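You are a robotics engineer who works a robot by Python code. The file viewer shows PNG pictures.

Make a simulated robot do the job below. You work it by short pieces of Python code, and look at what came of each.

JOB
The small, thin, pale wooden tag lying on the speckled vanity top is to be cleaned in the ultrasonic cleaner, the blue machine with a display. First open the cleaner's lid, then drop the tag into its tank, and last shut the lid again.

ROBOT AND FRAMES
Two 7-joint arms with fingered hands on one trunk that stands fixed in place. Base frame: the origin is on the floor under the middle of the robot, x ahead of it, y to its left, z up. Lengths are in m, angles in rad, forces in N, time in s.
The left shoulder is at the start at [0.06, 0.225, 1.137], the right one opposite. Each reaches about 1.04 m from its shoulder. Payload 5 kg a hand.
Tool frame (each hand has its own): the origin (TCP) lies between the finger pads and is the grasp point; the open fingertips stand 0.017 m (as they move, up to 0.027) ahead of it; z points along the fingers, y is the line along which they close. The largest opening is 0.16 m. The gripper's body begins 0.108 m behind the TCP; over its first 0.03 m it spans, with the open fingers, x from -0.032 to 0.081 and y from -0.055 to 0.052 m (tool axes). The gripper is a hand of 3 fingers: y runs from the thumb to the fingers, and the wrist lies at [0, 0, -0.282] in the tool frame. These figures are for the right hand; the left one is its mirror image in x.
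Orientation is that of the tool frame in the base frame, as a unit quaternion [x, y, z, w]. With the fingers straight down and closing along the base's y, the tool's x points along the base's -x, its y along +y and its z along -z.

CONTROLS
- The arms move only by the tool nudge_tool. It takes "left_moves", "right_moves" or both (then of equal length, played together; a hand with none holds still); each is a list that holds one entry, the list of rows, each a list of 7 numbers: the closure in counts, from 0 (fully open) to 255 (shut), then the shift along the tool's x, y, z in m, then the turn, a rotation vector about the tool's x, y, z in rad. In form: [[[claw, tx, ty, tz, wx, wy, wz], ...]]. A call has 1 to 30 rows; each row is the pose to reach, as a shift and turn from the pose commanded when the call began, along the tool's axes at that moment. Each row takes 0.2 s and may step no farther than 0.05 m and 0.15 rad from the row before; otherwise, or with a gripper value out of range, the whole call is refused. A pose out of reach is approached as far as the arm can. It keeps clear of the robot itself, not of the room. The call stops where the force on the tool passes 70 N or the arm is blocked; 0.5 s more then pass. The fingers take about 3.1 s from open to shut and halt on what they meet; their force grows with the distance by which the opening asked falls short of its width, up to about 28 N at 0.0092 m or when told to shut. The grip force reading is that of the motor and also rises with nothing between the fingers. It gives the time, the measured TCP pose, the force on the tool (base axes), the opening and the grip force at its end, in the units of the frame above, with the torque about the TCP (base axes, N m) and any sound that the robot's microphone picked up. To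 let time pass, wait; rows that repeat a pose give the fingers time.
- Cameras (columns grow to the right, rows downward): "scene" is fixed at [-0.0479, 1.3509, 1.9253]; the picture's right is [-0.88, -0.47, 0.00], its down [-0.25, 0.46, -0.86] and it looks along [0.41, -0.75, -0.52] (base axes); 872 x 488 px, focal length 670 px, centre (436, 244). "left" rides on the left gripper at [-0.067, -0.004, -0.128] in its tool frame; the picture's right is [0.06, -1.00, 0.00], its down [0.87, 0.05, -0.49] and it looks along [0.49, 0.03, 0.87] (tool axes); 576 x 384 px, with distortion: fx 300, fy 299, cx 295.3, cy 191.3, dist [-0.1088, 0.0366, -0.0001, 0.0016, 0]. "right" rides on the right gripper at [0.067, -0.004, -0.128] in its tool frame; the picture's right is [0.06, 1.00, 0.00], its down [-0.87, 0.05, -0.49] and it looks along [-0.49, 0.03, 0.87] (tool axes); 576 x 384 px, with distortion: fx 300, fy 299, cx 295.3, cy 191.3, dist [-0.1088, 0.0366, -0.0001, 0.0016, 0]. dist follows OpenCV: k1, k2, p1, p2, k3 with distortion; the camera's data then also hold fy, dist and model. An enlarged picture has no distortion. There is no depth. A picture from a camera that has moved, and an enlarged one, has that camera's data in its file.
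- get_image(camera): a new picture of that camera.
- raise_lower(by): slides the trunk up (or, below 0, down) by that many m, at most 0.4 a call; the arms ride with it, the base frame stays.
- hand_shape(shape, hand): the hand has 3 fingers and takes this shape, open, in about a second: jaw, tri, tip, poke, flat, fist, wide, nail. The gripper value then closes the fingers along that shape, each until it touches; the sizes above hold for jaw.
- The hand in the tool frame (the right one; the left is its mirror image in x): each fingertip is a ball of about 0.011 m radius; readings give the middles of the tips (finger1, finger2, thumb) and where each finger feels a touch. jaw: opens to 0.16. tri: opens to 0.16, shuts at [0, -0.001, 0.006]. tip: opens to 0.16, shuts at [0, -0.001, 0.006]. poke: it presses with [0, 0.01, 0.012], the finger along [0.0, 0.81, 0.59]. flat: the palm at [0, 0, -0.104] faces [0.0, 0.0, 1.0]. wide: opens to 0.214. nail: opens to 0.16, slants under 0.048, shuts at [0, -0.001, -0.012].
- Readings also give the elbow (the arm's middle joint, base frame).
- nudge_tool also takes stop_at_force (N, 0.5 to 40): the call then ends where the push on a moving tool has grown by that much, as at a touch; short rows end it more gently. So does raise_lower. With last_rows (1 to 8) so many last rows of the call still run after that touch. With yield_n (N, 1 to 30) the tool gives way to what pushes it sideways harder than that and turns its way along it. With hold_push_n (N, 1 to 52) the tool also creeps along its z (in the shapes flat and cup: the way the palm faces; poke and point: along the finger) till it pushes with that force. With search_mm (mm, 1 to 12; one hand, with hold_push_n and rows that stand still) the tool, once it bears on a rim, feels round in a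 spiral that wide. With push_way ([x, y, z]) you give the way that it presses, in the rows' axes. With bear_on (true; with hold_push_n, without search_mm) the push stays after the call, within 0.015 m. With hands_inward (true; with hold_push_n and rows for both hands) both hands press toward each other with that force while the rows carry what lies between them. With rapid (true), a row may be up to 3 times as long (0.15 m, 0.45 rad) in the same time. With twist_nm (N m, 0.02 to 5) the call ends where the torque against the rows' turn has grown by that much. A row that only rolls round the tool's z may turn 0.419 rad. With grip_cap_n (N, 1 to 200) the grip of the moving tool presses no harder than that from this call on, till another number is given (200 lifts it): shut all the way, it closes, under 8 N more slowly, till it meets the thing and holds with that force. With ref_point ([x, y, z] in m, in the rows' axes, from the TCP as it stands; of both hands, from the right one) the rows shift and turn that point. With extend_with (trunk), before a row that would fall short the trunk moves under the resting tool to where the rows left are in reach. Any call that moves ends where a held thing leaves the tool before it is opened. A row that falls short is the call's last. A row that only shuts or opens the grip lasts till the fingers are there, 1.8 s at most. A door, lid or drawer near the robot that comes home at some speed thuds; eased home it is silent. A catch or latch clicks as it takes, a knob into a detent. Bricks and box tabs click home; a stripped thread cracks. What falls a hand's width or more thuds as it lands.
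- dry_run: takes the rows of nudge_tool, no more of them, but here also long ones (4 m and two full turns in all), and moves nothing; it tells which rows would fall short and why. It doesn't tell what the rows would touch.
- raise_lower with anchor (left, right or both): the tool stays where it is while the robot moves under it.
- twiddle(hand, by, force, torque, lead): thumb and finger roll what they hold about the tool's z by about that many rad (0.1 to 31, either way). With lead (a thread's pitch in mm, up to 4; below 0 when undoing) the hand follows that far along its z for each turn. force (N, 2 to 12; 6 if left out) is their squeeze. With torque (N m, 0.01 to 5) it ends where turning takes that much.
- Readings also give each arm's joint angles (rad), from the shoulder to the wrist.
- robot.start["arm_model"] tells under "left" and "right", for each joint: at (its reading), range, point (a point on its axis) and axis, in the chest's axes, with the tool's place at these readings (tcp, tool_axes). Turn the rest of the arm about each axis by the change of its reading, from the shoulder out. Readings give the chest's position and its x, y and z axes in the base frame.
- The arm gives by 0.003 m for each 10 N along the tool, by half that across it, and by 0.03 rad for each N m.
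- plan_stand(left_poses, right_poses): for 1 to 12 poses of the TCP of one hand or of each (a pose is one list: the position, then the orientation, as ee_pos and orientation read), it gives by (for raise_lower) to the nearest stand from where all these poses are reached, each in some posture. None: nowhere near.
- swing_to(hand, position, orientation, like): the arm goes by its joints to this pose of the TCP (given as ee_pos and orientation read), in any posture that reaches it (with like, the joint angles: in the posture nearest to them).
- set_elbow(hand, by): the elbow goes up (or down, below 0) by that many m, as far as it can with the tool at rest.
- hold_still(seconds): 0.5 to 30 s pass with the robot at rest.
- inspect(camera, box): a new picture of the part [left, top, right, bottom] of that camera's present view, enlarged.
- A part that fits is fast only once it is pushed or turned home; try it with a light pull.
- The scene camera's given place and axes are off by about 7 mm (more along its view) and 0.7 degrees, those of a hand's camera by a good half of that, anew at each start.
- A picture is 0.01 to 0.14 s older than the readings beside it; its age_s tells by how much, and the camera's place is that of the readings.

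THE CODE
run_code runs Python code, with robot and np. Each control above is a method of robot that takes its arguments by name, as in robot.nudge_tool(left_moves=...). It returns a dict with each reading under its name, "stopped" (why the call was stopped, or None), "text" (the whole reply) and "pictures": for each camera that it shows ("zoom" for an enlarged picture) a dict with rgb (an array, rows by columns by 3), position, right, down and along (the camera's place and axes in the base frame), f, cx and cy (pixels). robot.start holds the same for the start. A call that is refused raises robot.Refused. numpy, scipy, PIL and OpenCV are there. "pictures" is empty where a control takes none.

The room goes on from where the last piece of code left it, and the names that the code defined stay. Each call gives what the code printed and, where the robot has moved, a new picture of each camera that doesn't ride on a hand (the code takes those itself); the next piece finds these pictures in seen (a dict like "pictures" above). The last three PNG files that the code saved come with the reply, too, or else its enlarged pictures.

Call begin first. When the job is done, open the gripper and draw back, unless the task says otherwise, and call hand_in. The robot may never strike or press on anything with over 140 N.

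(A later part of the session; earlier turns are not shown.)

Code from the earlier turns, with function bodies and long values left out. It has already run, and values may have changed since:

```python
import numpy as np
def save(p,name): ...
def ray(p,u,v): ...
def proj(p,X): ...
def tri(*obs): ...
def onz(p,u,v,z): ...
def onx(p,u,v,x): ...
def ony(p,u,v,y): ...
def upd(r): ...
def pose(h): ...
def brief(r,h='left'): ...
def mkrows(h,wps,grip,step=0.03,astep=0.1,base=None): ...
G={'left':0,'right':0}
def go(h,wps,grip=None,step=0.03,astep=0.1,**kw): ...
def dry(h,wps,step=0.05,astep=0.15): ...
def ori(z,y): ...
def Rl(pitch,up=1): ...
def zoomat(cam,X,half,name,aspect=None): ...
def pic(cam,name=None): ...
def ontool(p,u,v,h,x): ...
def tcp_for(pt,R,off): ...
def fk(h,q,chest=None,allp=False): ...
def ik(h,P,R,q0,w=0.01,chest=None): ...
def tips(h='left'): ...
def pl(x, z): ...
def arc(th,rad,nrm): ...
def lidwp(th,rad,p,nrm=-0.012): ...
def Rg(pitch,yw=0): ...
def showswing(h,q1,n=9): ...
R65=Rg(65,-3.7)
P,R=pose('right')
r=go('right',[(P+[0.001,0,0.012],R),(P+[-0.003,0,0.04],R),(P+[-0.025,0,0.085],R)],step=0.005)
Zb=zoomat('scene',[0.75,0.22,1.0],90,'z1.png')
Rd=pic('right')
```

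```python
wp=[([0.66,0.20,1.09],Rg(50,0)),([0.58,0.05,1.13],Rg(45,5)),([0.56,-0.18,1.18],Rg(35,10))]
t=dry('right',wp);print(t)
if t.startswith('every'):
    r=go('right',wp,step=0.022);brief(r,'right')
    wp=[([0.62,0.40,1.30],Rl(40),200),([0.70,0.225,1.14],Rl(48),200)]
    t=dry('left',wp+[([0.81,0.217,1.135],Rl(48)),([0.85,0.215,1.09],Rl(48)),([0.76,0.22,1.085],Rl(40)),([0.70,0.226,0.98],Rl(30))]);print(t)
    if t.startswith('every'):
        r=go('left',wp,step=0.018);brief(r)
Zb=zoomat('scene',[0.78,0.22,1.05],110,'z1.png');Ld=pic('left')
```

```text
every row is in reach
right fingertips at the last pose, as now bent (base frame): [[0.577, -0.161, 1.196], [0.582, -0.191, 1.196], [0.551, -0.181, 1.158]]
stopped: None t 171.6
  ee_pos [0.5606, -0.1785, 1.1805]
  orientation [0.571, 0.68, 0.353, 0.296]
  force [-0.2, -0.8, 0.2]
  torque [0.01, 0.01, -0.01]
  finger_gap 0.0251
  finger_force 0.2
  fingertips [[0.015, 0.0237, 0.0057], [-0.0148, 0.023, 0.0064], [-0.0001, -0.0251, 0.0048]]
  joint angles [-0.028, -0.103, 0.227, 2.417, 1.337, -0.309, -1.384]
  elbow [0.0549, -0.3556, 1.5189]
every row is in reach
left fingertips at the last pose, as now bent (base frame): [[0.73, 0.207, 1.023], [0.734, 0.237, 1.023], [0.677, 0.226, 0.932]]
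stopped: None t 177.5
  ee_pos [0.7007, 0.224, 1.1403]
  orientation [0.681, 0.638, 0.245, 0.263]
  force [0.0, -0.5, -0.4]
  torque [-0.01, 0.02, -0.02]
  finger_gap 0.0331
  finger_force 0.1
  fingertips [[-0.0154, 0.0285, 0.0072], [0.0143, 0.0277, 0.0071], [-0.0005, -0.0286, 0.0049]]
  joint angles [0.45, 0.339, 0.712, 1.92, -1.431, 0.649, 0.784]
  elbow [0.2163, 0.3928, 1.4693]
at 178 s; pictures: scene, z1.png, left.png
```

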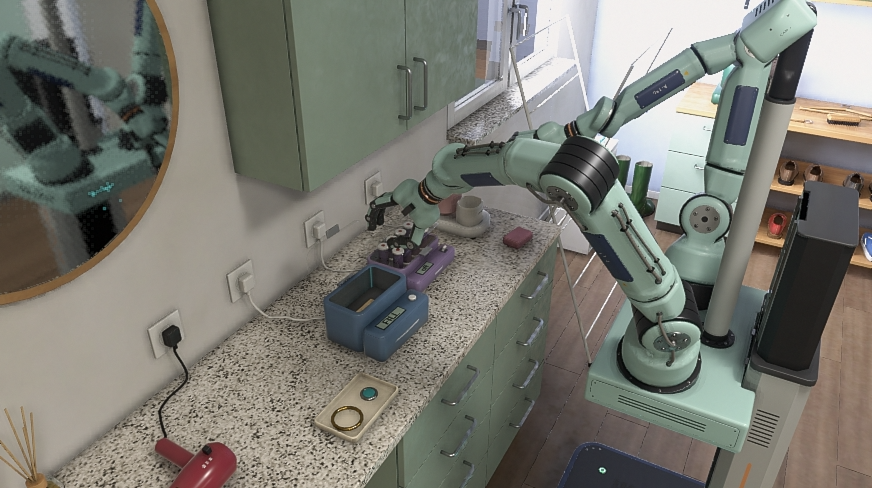

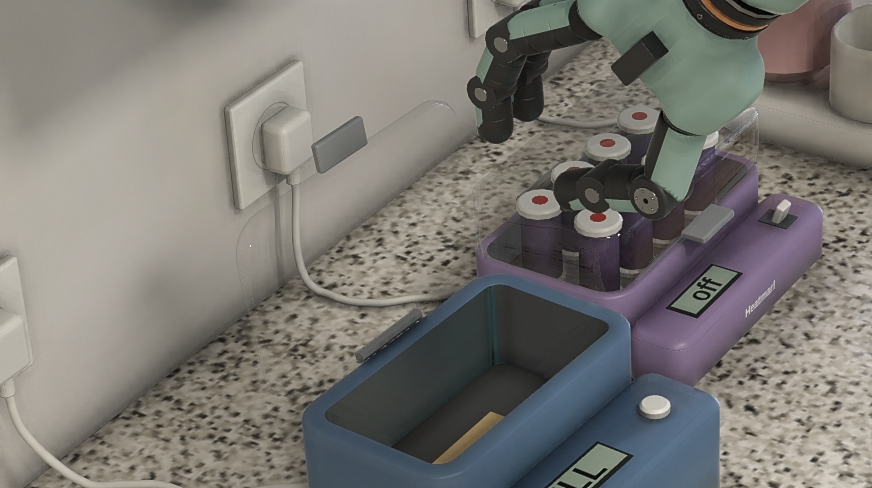

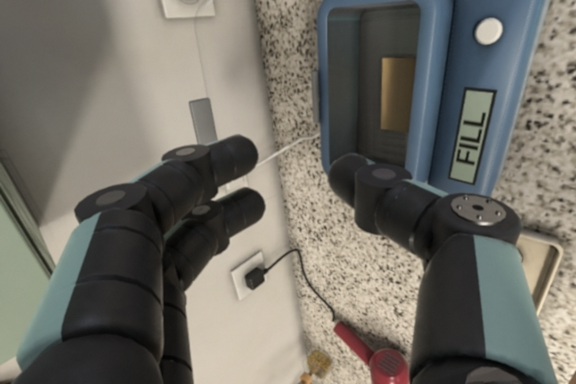

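```python
def foff(g): return np.array([0,0.011+0.0795*(255-g)/255,0.0065])
def fwp(th,rad,p,g,nrm=0.015):
    R=Rl(p);return (tcp_for(arc(th,rad,nrm),R,foff(g)),R,g)
R48=Rl(48)
tgt=fwp(102,0.135,48,190,0.021);print(tgt[0])
r=go('left',[([0.76,0.221,1.135],R48,190),([0.815,0.218,1.128],R48,190)],step=0.008,stop_at_force=3);print(r['stopped'],tips())
r=go('left',[([0.842,0.2165,1.112],R48,190),(tgt[0]+[0,0,0.012],R48,190),tgt],step=0.004,stop_at_force=2.5);brief(r);print(tips())
Zb=zoomat('scene',[0.80,0.22,1.07],100,'z1.png');Ld=pic('left')
```

```text
[0.84498122 0.2166343  1.07859405]
None [[0.8423 0.1986 1.1442]
 [0.8441 0.2293 1.1434]
 [0.7947 0.2178 1.1038]]
stopped: None t 186.5
  ee_pos [0.8443, 0.2183, 1.0781]
  orientation [0.681, 0.638, 0.244, 0.263]
  force [0.0, -1.0, 0.0]
  torque [0.01, 0.01, 0.01]
  finger_gap 0.0394
  finger_force 0.0
  fingertips [[-0.0157, 0.0316, 0.0068], [0.015, 0.0309, 0.0072], [0.0003, -0.0317, 0.0044]]
  joint angles [0.3, 0.733, 0.606, 1.463, -1.506, 0.735, 0.611]
  elbow [0.3446, 0.3814, 1.3772]
[[0.8712 0.2008 1.0943]
 [0.873  0.2315 1.0934]
 [0.8238 0.2199 1.0536]]
at 187 s; pictures: scene, z1.png, left.png
```

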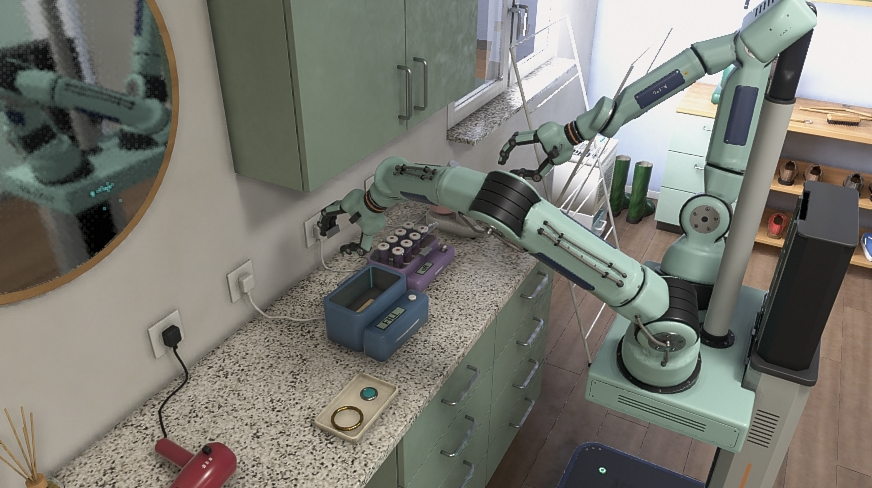

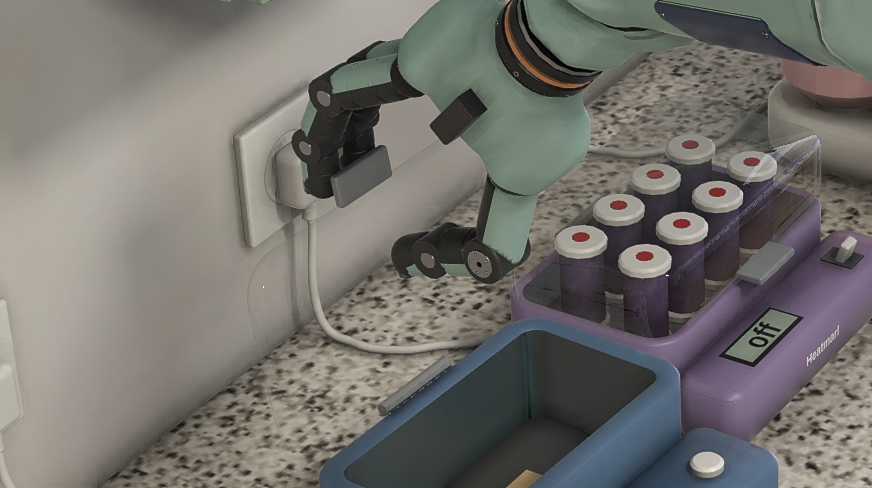

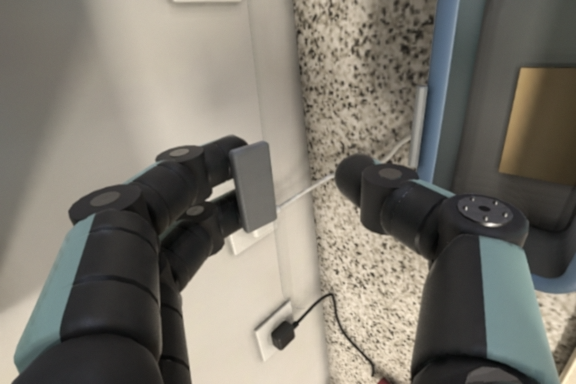

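```python
def sched(th):
    return fwp(th,np.interp(th,[0,60,100],[0.132,0.132,0.134]),np.interp(th,[0,40,100],[33,38,48]),np.interp(th,[0,40,80,100],[228,222,192,190]),0.016)
full=[sched(th) for th in np.arange(100,-1,-5)]
t=dry('left',full);print(t)
if t.startswith('every'):
    r=go('left',[sched(th) for th in np.arange(101,54,-2)],step=0.008,stop_at_force=5);brief(r);print(tips())
Zb=zoomat('scene',[0.77,0.22,1.04],100,'z1.png');Ld=pic('left')
```

```text
left hand would fall short: row 21 (row 21: joint 5 at its end (1 is at the shoulder); short by 0.013 m and 0.017 rad; another posture of the arm reaches the last pose; with extend_with the robot looks for a place from which the rows are in reach)
left fingertips at the last pose, as now bent (base frame): [[0.698, 0.211, 0.993], [0.7, 0.241, 0.993], [0.663, 0.228, 0.941]]
at 187 s; pictures: scene, z1.png, left.png
```

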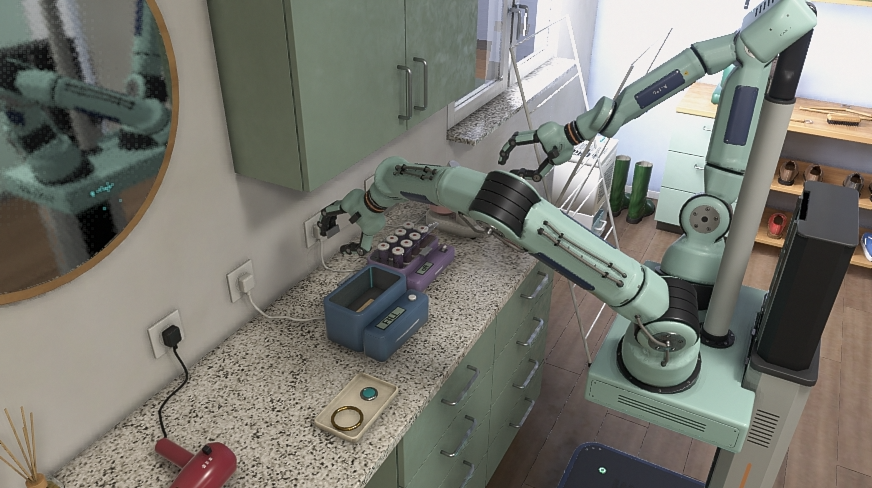

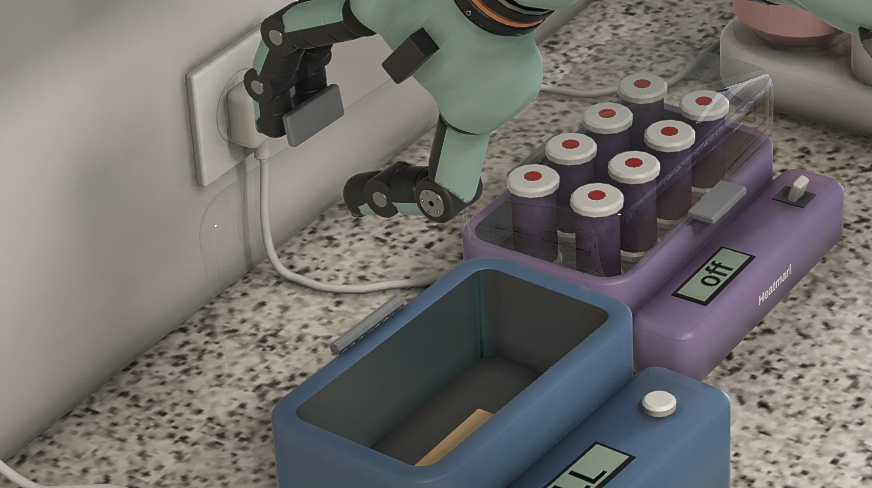

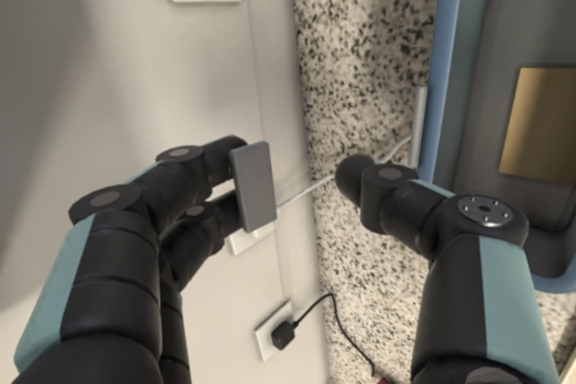

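```python
def sched(th,pe=33):
    return fwp(th,np.interp(th,[0,60,100],[0.130,0.132,0.134]),np.interp(th,[0,40,100],[pe,max(pe,40),48]),np.interp(th,[0,40,80,100],[228,222,192,190]),0.016)
for pe in (36,38,41,45):
    print(pe,dry('left',[sched(th,pe) for th in np.arange(101,-4,-4)])[:150])
```

```text
36 every row is in reach
left fingertips at the last pose, as now bent (base frame): [[0.7, 0.211, 0.986], [0.702, 0.241, 0.986], [0.662, 0.228, 0.936]]
38 every row is in reach
left fingertips at the last pose, as now bent (base frame): [[0.7, 0.211, 0.985], [0.702, 0.241, 0.985], [0.661, 0.228, 0.937]]
41 every row is in reach
left fingertips at the last pose, as now bent (base frame): [[0.7, 0.211, 0.985], [0.702, 0.241, 0.985], [0.659, 0.229, 0.939]]
45 every row is in reach
left fingertips at the last pose, as now bent (base frame): [[0.701, 0.211, 0.984], [0.703, 0.241, 0.985], [0.656, 0.229, 0.941]
at 187 s; pictures: scene
```

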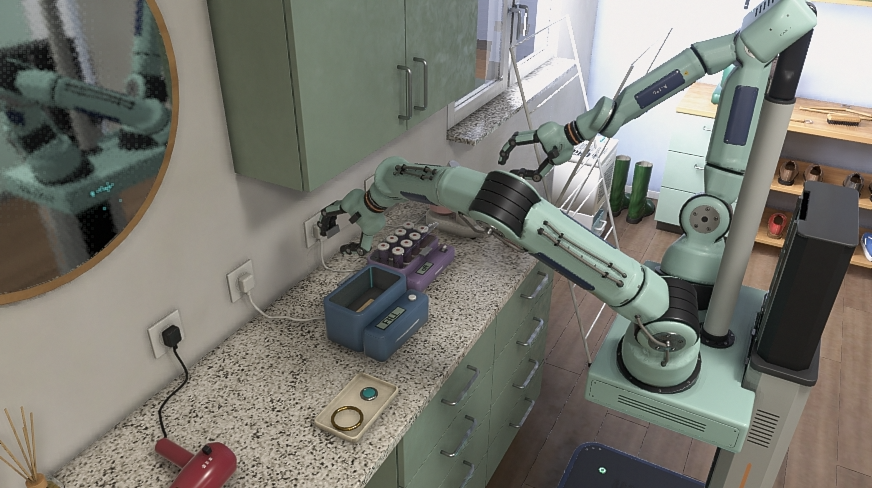

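```python
def sched(th,pe=38):
    return fwp(th,np.interp(th,[0,30,60,100],[0.127,0.127,0.132,0.134]),np.interp(th,[0,40,100],[pe,max(pe,40),48]),np.interp(th,[0,40,80,100],[228,222,192,190]),0.016)
r=go('left',[sched(th) for th in np.arange(101,54,-2)],step=0.008,stop_at_force=5);brief(r);print(tips())
Zb=zoomat('scene',[0.77,0.22,1.04],100,'z1.png');Ld=pic('left')
```

```text
stopped: None t 191.8
  ee_pos [0.7404, 0.2246, 1.0691]
  orientation [0.666, 0.626, 0.28, 0.295]
  force [0.4, 0.2, -0.9]
  torque [-0.03, 0.01, 0.02]
  finger_gap 0.0274
  finger_force 0.1
  fingertips [[-0.015, 0.0239, 0.0062], [0.015, 0.0239, 0.0068], [0.0002, -0.026, 0.0052]]
  joint angles [0.394, 0.494, 0.585, 1.963, -2.028, 0.56, 1.344]
  elbow [0.2697, 0.4015, 1.4345]
[[0.7601 0.2083 1.0826]
 [0.7623 0.2383 1.0824]
 [0.7269 0.2257 1.0463]]
at 192 s; pictures: scene, z1.png, left.png
```

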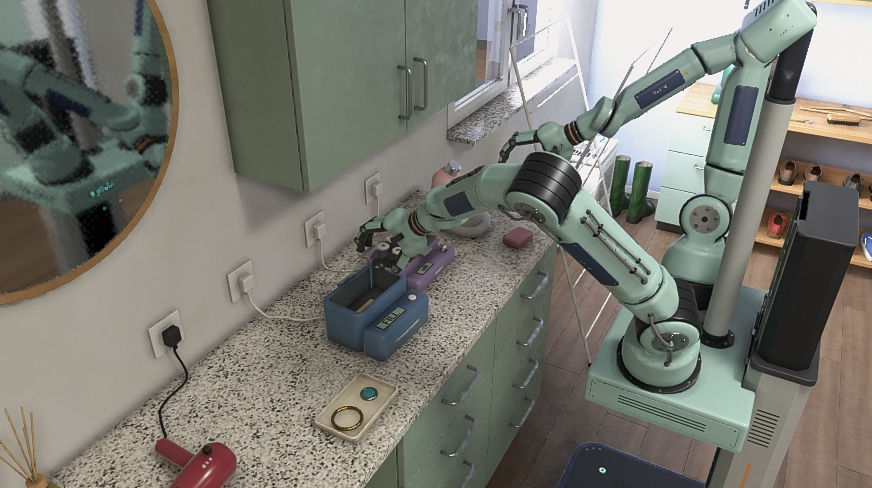

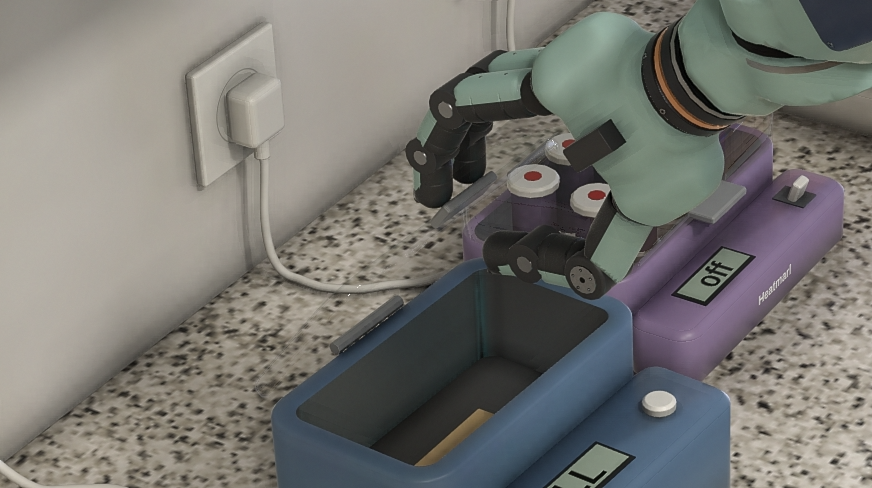

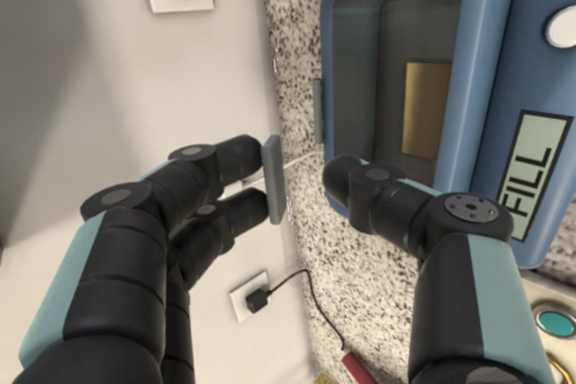

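```python
r=go('left',[sched(th) for th in np.arange(53,8,-2)],step=0.008,stop_at_force=5);brief(r);print(tips())
Zb=zoomat('scene',[0.73,0.22,0.99],80,'z1.png');Ld=pic('left')
P,R=pose('left');print(dry('left',[(P+[-0.003,0,-0.026],R)],step=0.002))
```

```text
stopped: None t 196.8
  ee_pos [0.6845, 0.2258, 0.992]
  orientation [0.659, 0.615, 0.295, 0.317]
  force [-0.8, -0.8, -0.7]
  torque [0.01, -0.01, 0.01]
  finger_gap 0.0189
  finger_force 0.1
  fingertips [[-0.0149, 0.0204, 0.0057], [0.0151, 0.021, 0.0061], [0.0, -0.021, 0.0055]]
  joint angles [0.585, 0.592, 0.693, 2.225, -2.681, 0.773, 1.778]
  elbow [0.2822, 0.443, 1.3969]
[[0.7006 0.2098 1.0044]
 [0.7034 0.2396 1.0046]
 [0.6757 0.2264 0.9722]]
every row is in reach
left fingertips at the last pose, as now bent (base frame): [[0.697, 0.209, 0.978], [0.699, 0.239, 0.978], [0.672, 0.226, 0.946]]
at 197 s; pictures: scene, z1.png, left.png
```

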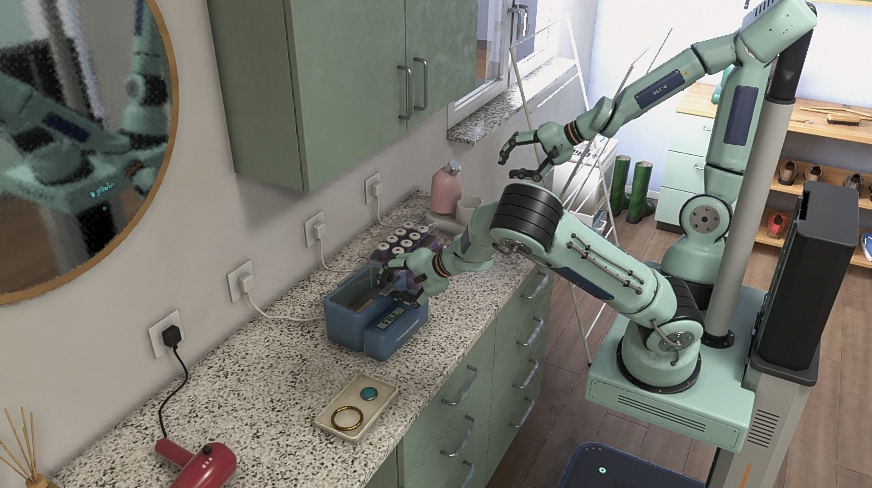

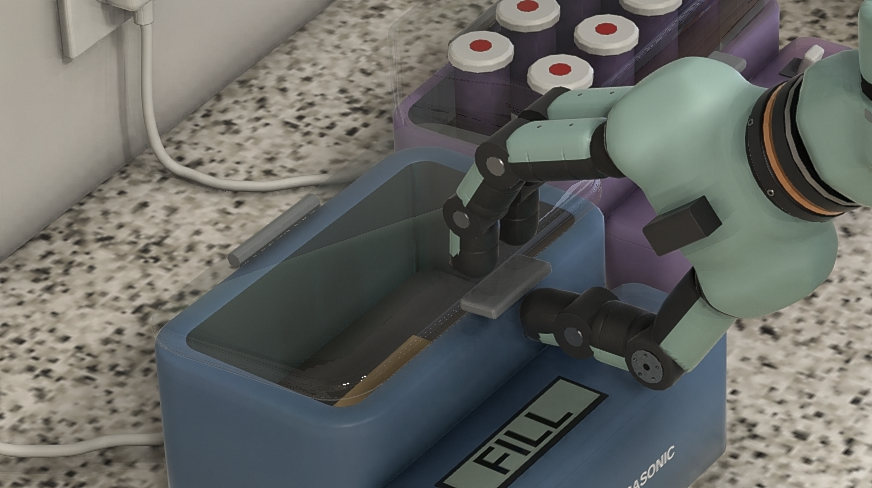

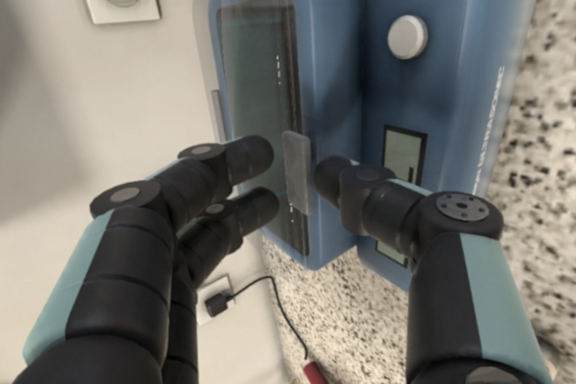

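```python
P,R=pose('left')
r=go('left',[(P+[-0.003,0,-0.027],R)],step=0.001,stop_at_force=3);brief(r);print(tips());print([l for l in r['text'].split('\n') if 'sound' in l or 'hear' in l or 'thud' in l or 'click' in l])
Zb=robot.inspect(camera='scene',box=[318,250,434,330])['pictures']['zoom'];save(Zb,'z1.png');Ld=robot.inspect(camera='left',box=[200,60,440,260])['pictures']['zoom'];save(Ld,'l1.png')
```

```text
stopped: stopped in row 26 (left hand): the force on the tool changed by as much as was asked; the commanded pose now lies on the row's line, as far along as the tool got t 202.5
  ee_pos [0.6811, 0.2265, 0.969]
  orientation [0.659, 0.615, 0.295, 0.317]
  force [0.4, 0.6, 1.5]
  torque [-0.01, -0.02, -0.02]
  finger_gap 0.0187
  finger_force 0.1
  fingertips [[-0.0149, 0.0204, 0.0057], [0.0152, 0.0212, 0.0063], [0.0, -0.021, 0.0055]]
  joint angles [0.6, 0.646, 0.686, 2.238, -2.768, 0.831, 1.796]
  elbow [0.2907, 0.4493, 1.3794]
  left_touch [[-0.0156, 0.0129, 0.013], [0.015, 0.0131, 0.0131], None]
[[0.6972 0.2105 0.9814]
 [0.7003 0.2404 0.9816]
 [0.6723 0.2271 0.9492]]
[]
at 203 s; pictures: scene, z1.png, l1.png
```

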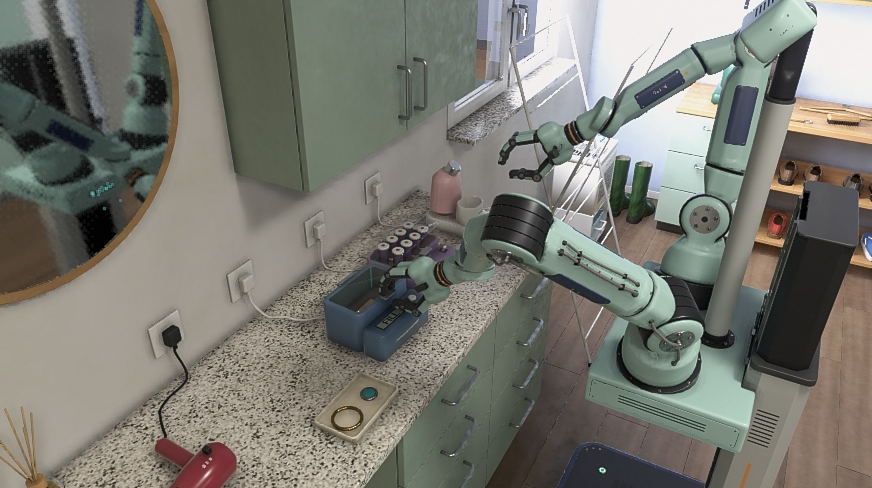

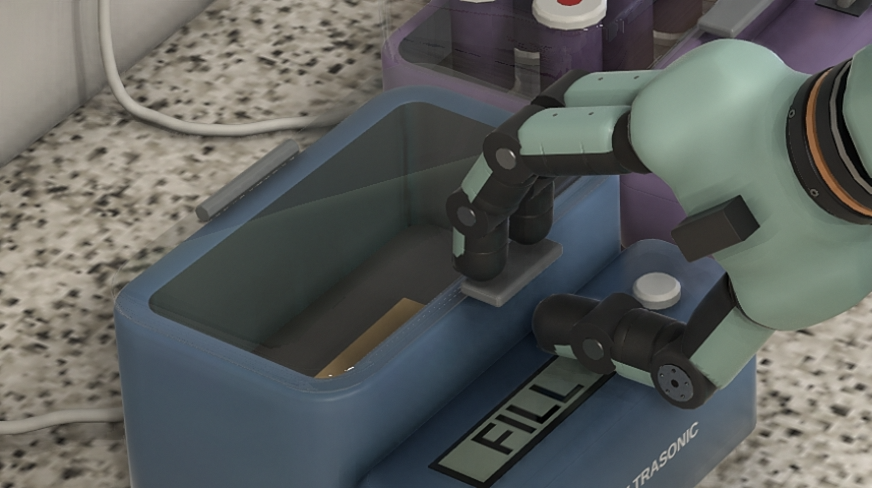

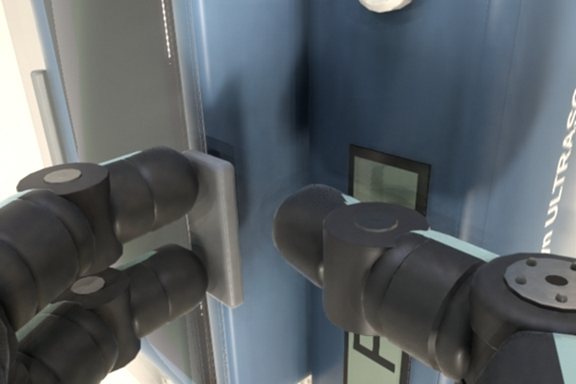

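```python
P,R=pose('left')
wp=[(P+[-0.001,0,0.003],R),(P+[-0.014,0,0.007],R),(P+[-0.025,0,0.03],Rl(40))]
wp2=[([0.63,0.25,1.08],Rl(45)),([0.60,0.33,1.22],Rl(50))]
t=dry('left',wp+wp2);print(t)
if t.startswith('every'):
    r=go('left',wp,step=0.003,stop_at_force=4);print(r['stopped'],tips())
    r=go('left',wp2,step=0.015);print(r['stopped'])
    r=upd(robot.nudge_tool(left_moves=[[[0,0,0,0,0,0,0]]*3],right_moves=[[[0,0,0,0,0,0,0]]*3]));G['left']=G['right']=0
    r=upd(robot.hold_still(seconds=2));brief(r);brief(r,'right')
Zf=robot.inspect(camera='scene',box=[318,250,434,330])['pictures']['zoom'];save(Zf,'z1.png')
Zg=robot.inspect(camera='scene',box=[300,230,480,380])['pictures']['zoom'];save(Zg,'z2.png');pic('left')
```

```text
every row is in reach
left fingertips at the last pose, as now bent (base frame): [[0.617, 0.313, 1.228], [0.62, 0.343, 1.228], [0.586, 0.33, 1.202]]
None [[0.6722 0.2096 1.0109]
 [0.6751 0.2397 1.0115]
 [0.6473 0.2261 0.9802]]
None
stopped: None t 215.1
  ee_pos [0.6005, 0.329, 1.2191]
  orientation [0.686, 0.642, 0.234, 0.252]
  force [0.6, -0.2, -0.5]
  torque [0.04, 0.02, 0.0]
  finger_gap 0.1597
  finger_force 0.0
  fingertips [[-0.0148, 0.092, 0.0053], [0.0147, 0.0908, 0.0057], [0.0002, -0.0925, 0.006]]
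  joint angles [0.684, -0.08, 0.621, 1.984, -0.449, 0.597, -0.19]
  elbow [0.0761, 0.3452, 1.5227]
stopped: None t 215.1
  ee_pos [0.5606, -0.1783, 1.1805]
  orientation [0.57, 0.68, 0.352, 0.297]
  force [0.5, 0.0, -0.1]
  torque [0.0, 0.02, 0.0]
  finger_gap 0.1592
  finger_force 0.1
  fingertips [[0.0152, 0.0907, 0.0053], [-0.0154, 0.0899, 0.007], [-0.0003, -0.0913, 0.0046]]
  joint angles [-0.03, -0.099, 0.227, 2.419, 1.323, -0.314, -1.367]
  elbow [0.0583, -0.3568, 1.5204]
at 215 s; pictures: scene, z1.png, z2.png, left.png
```

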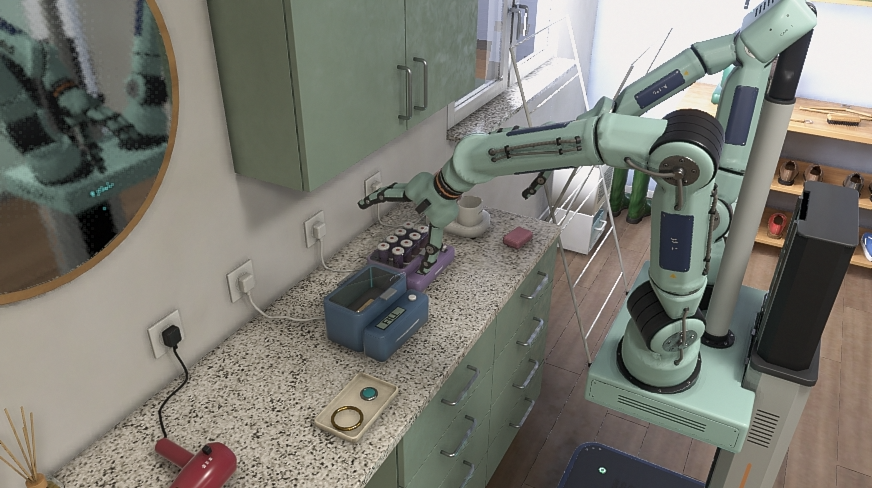

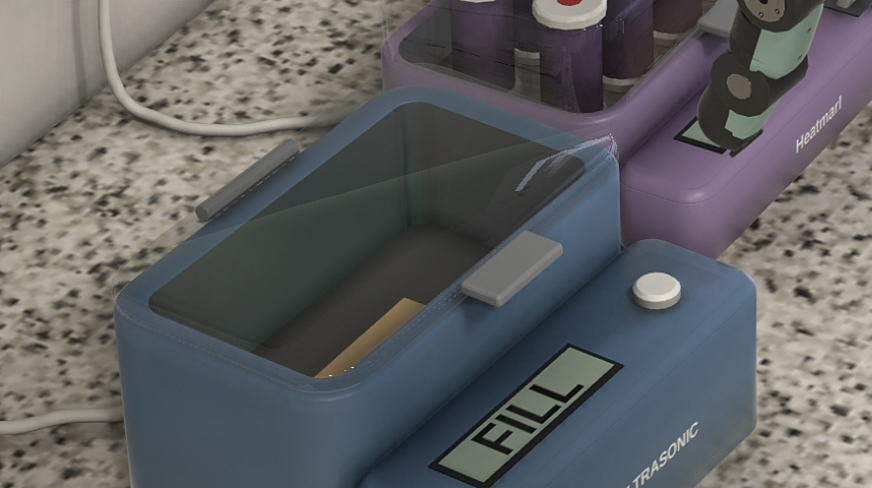

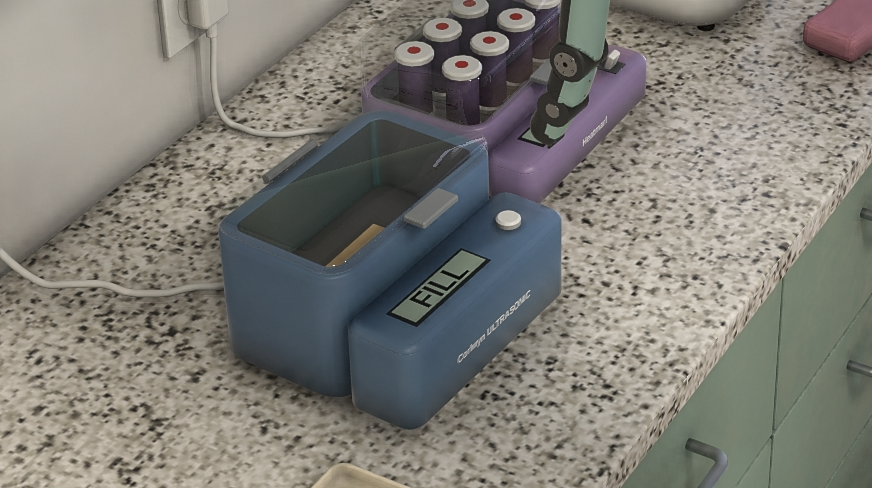

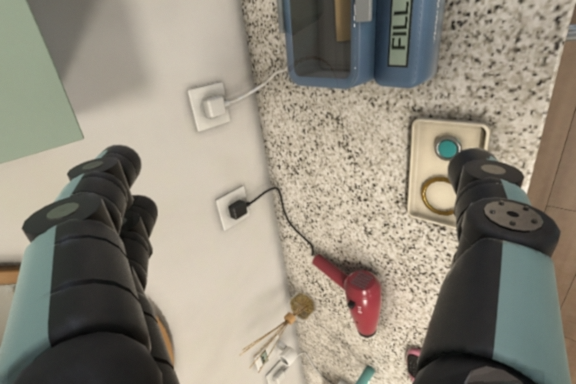

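Request:
hand_in()

```text
Handed in.
```

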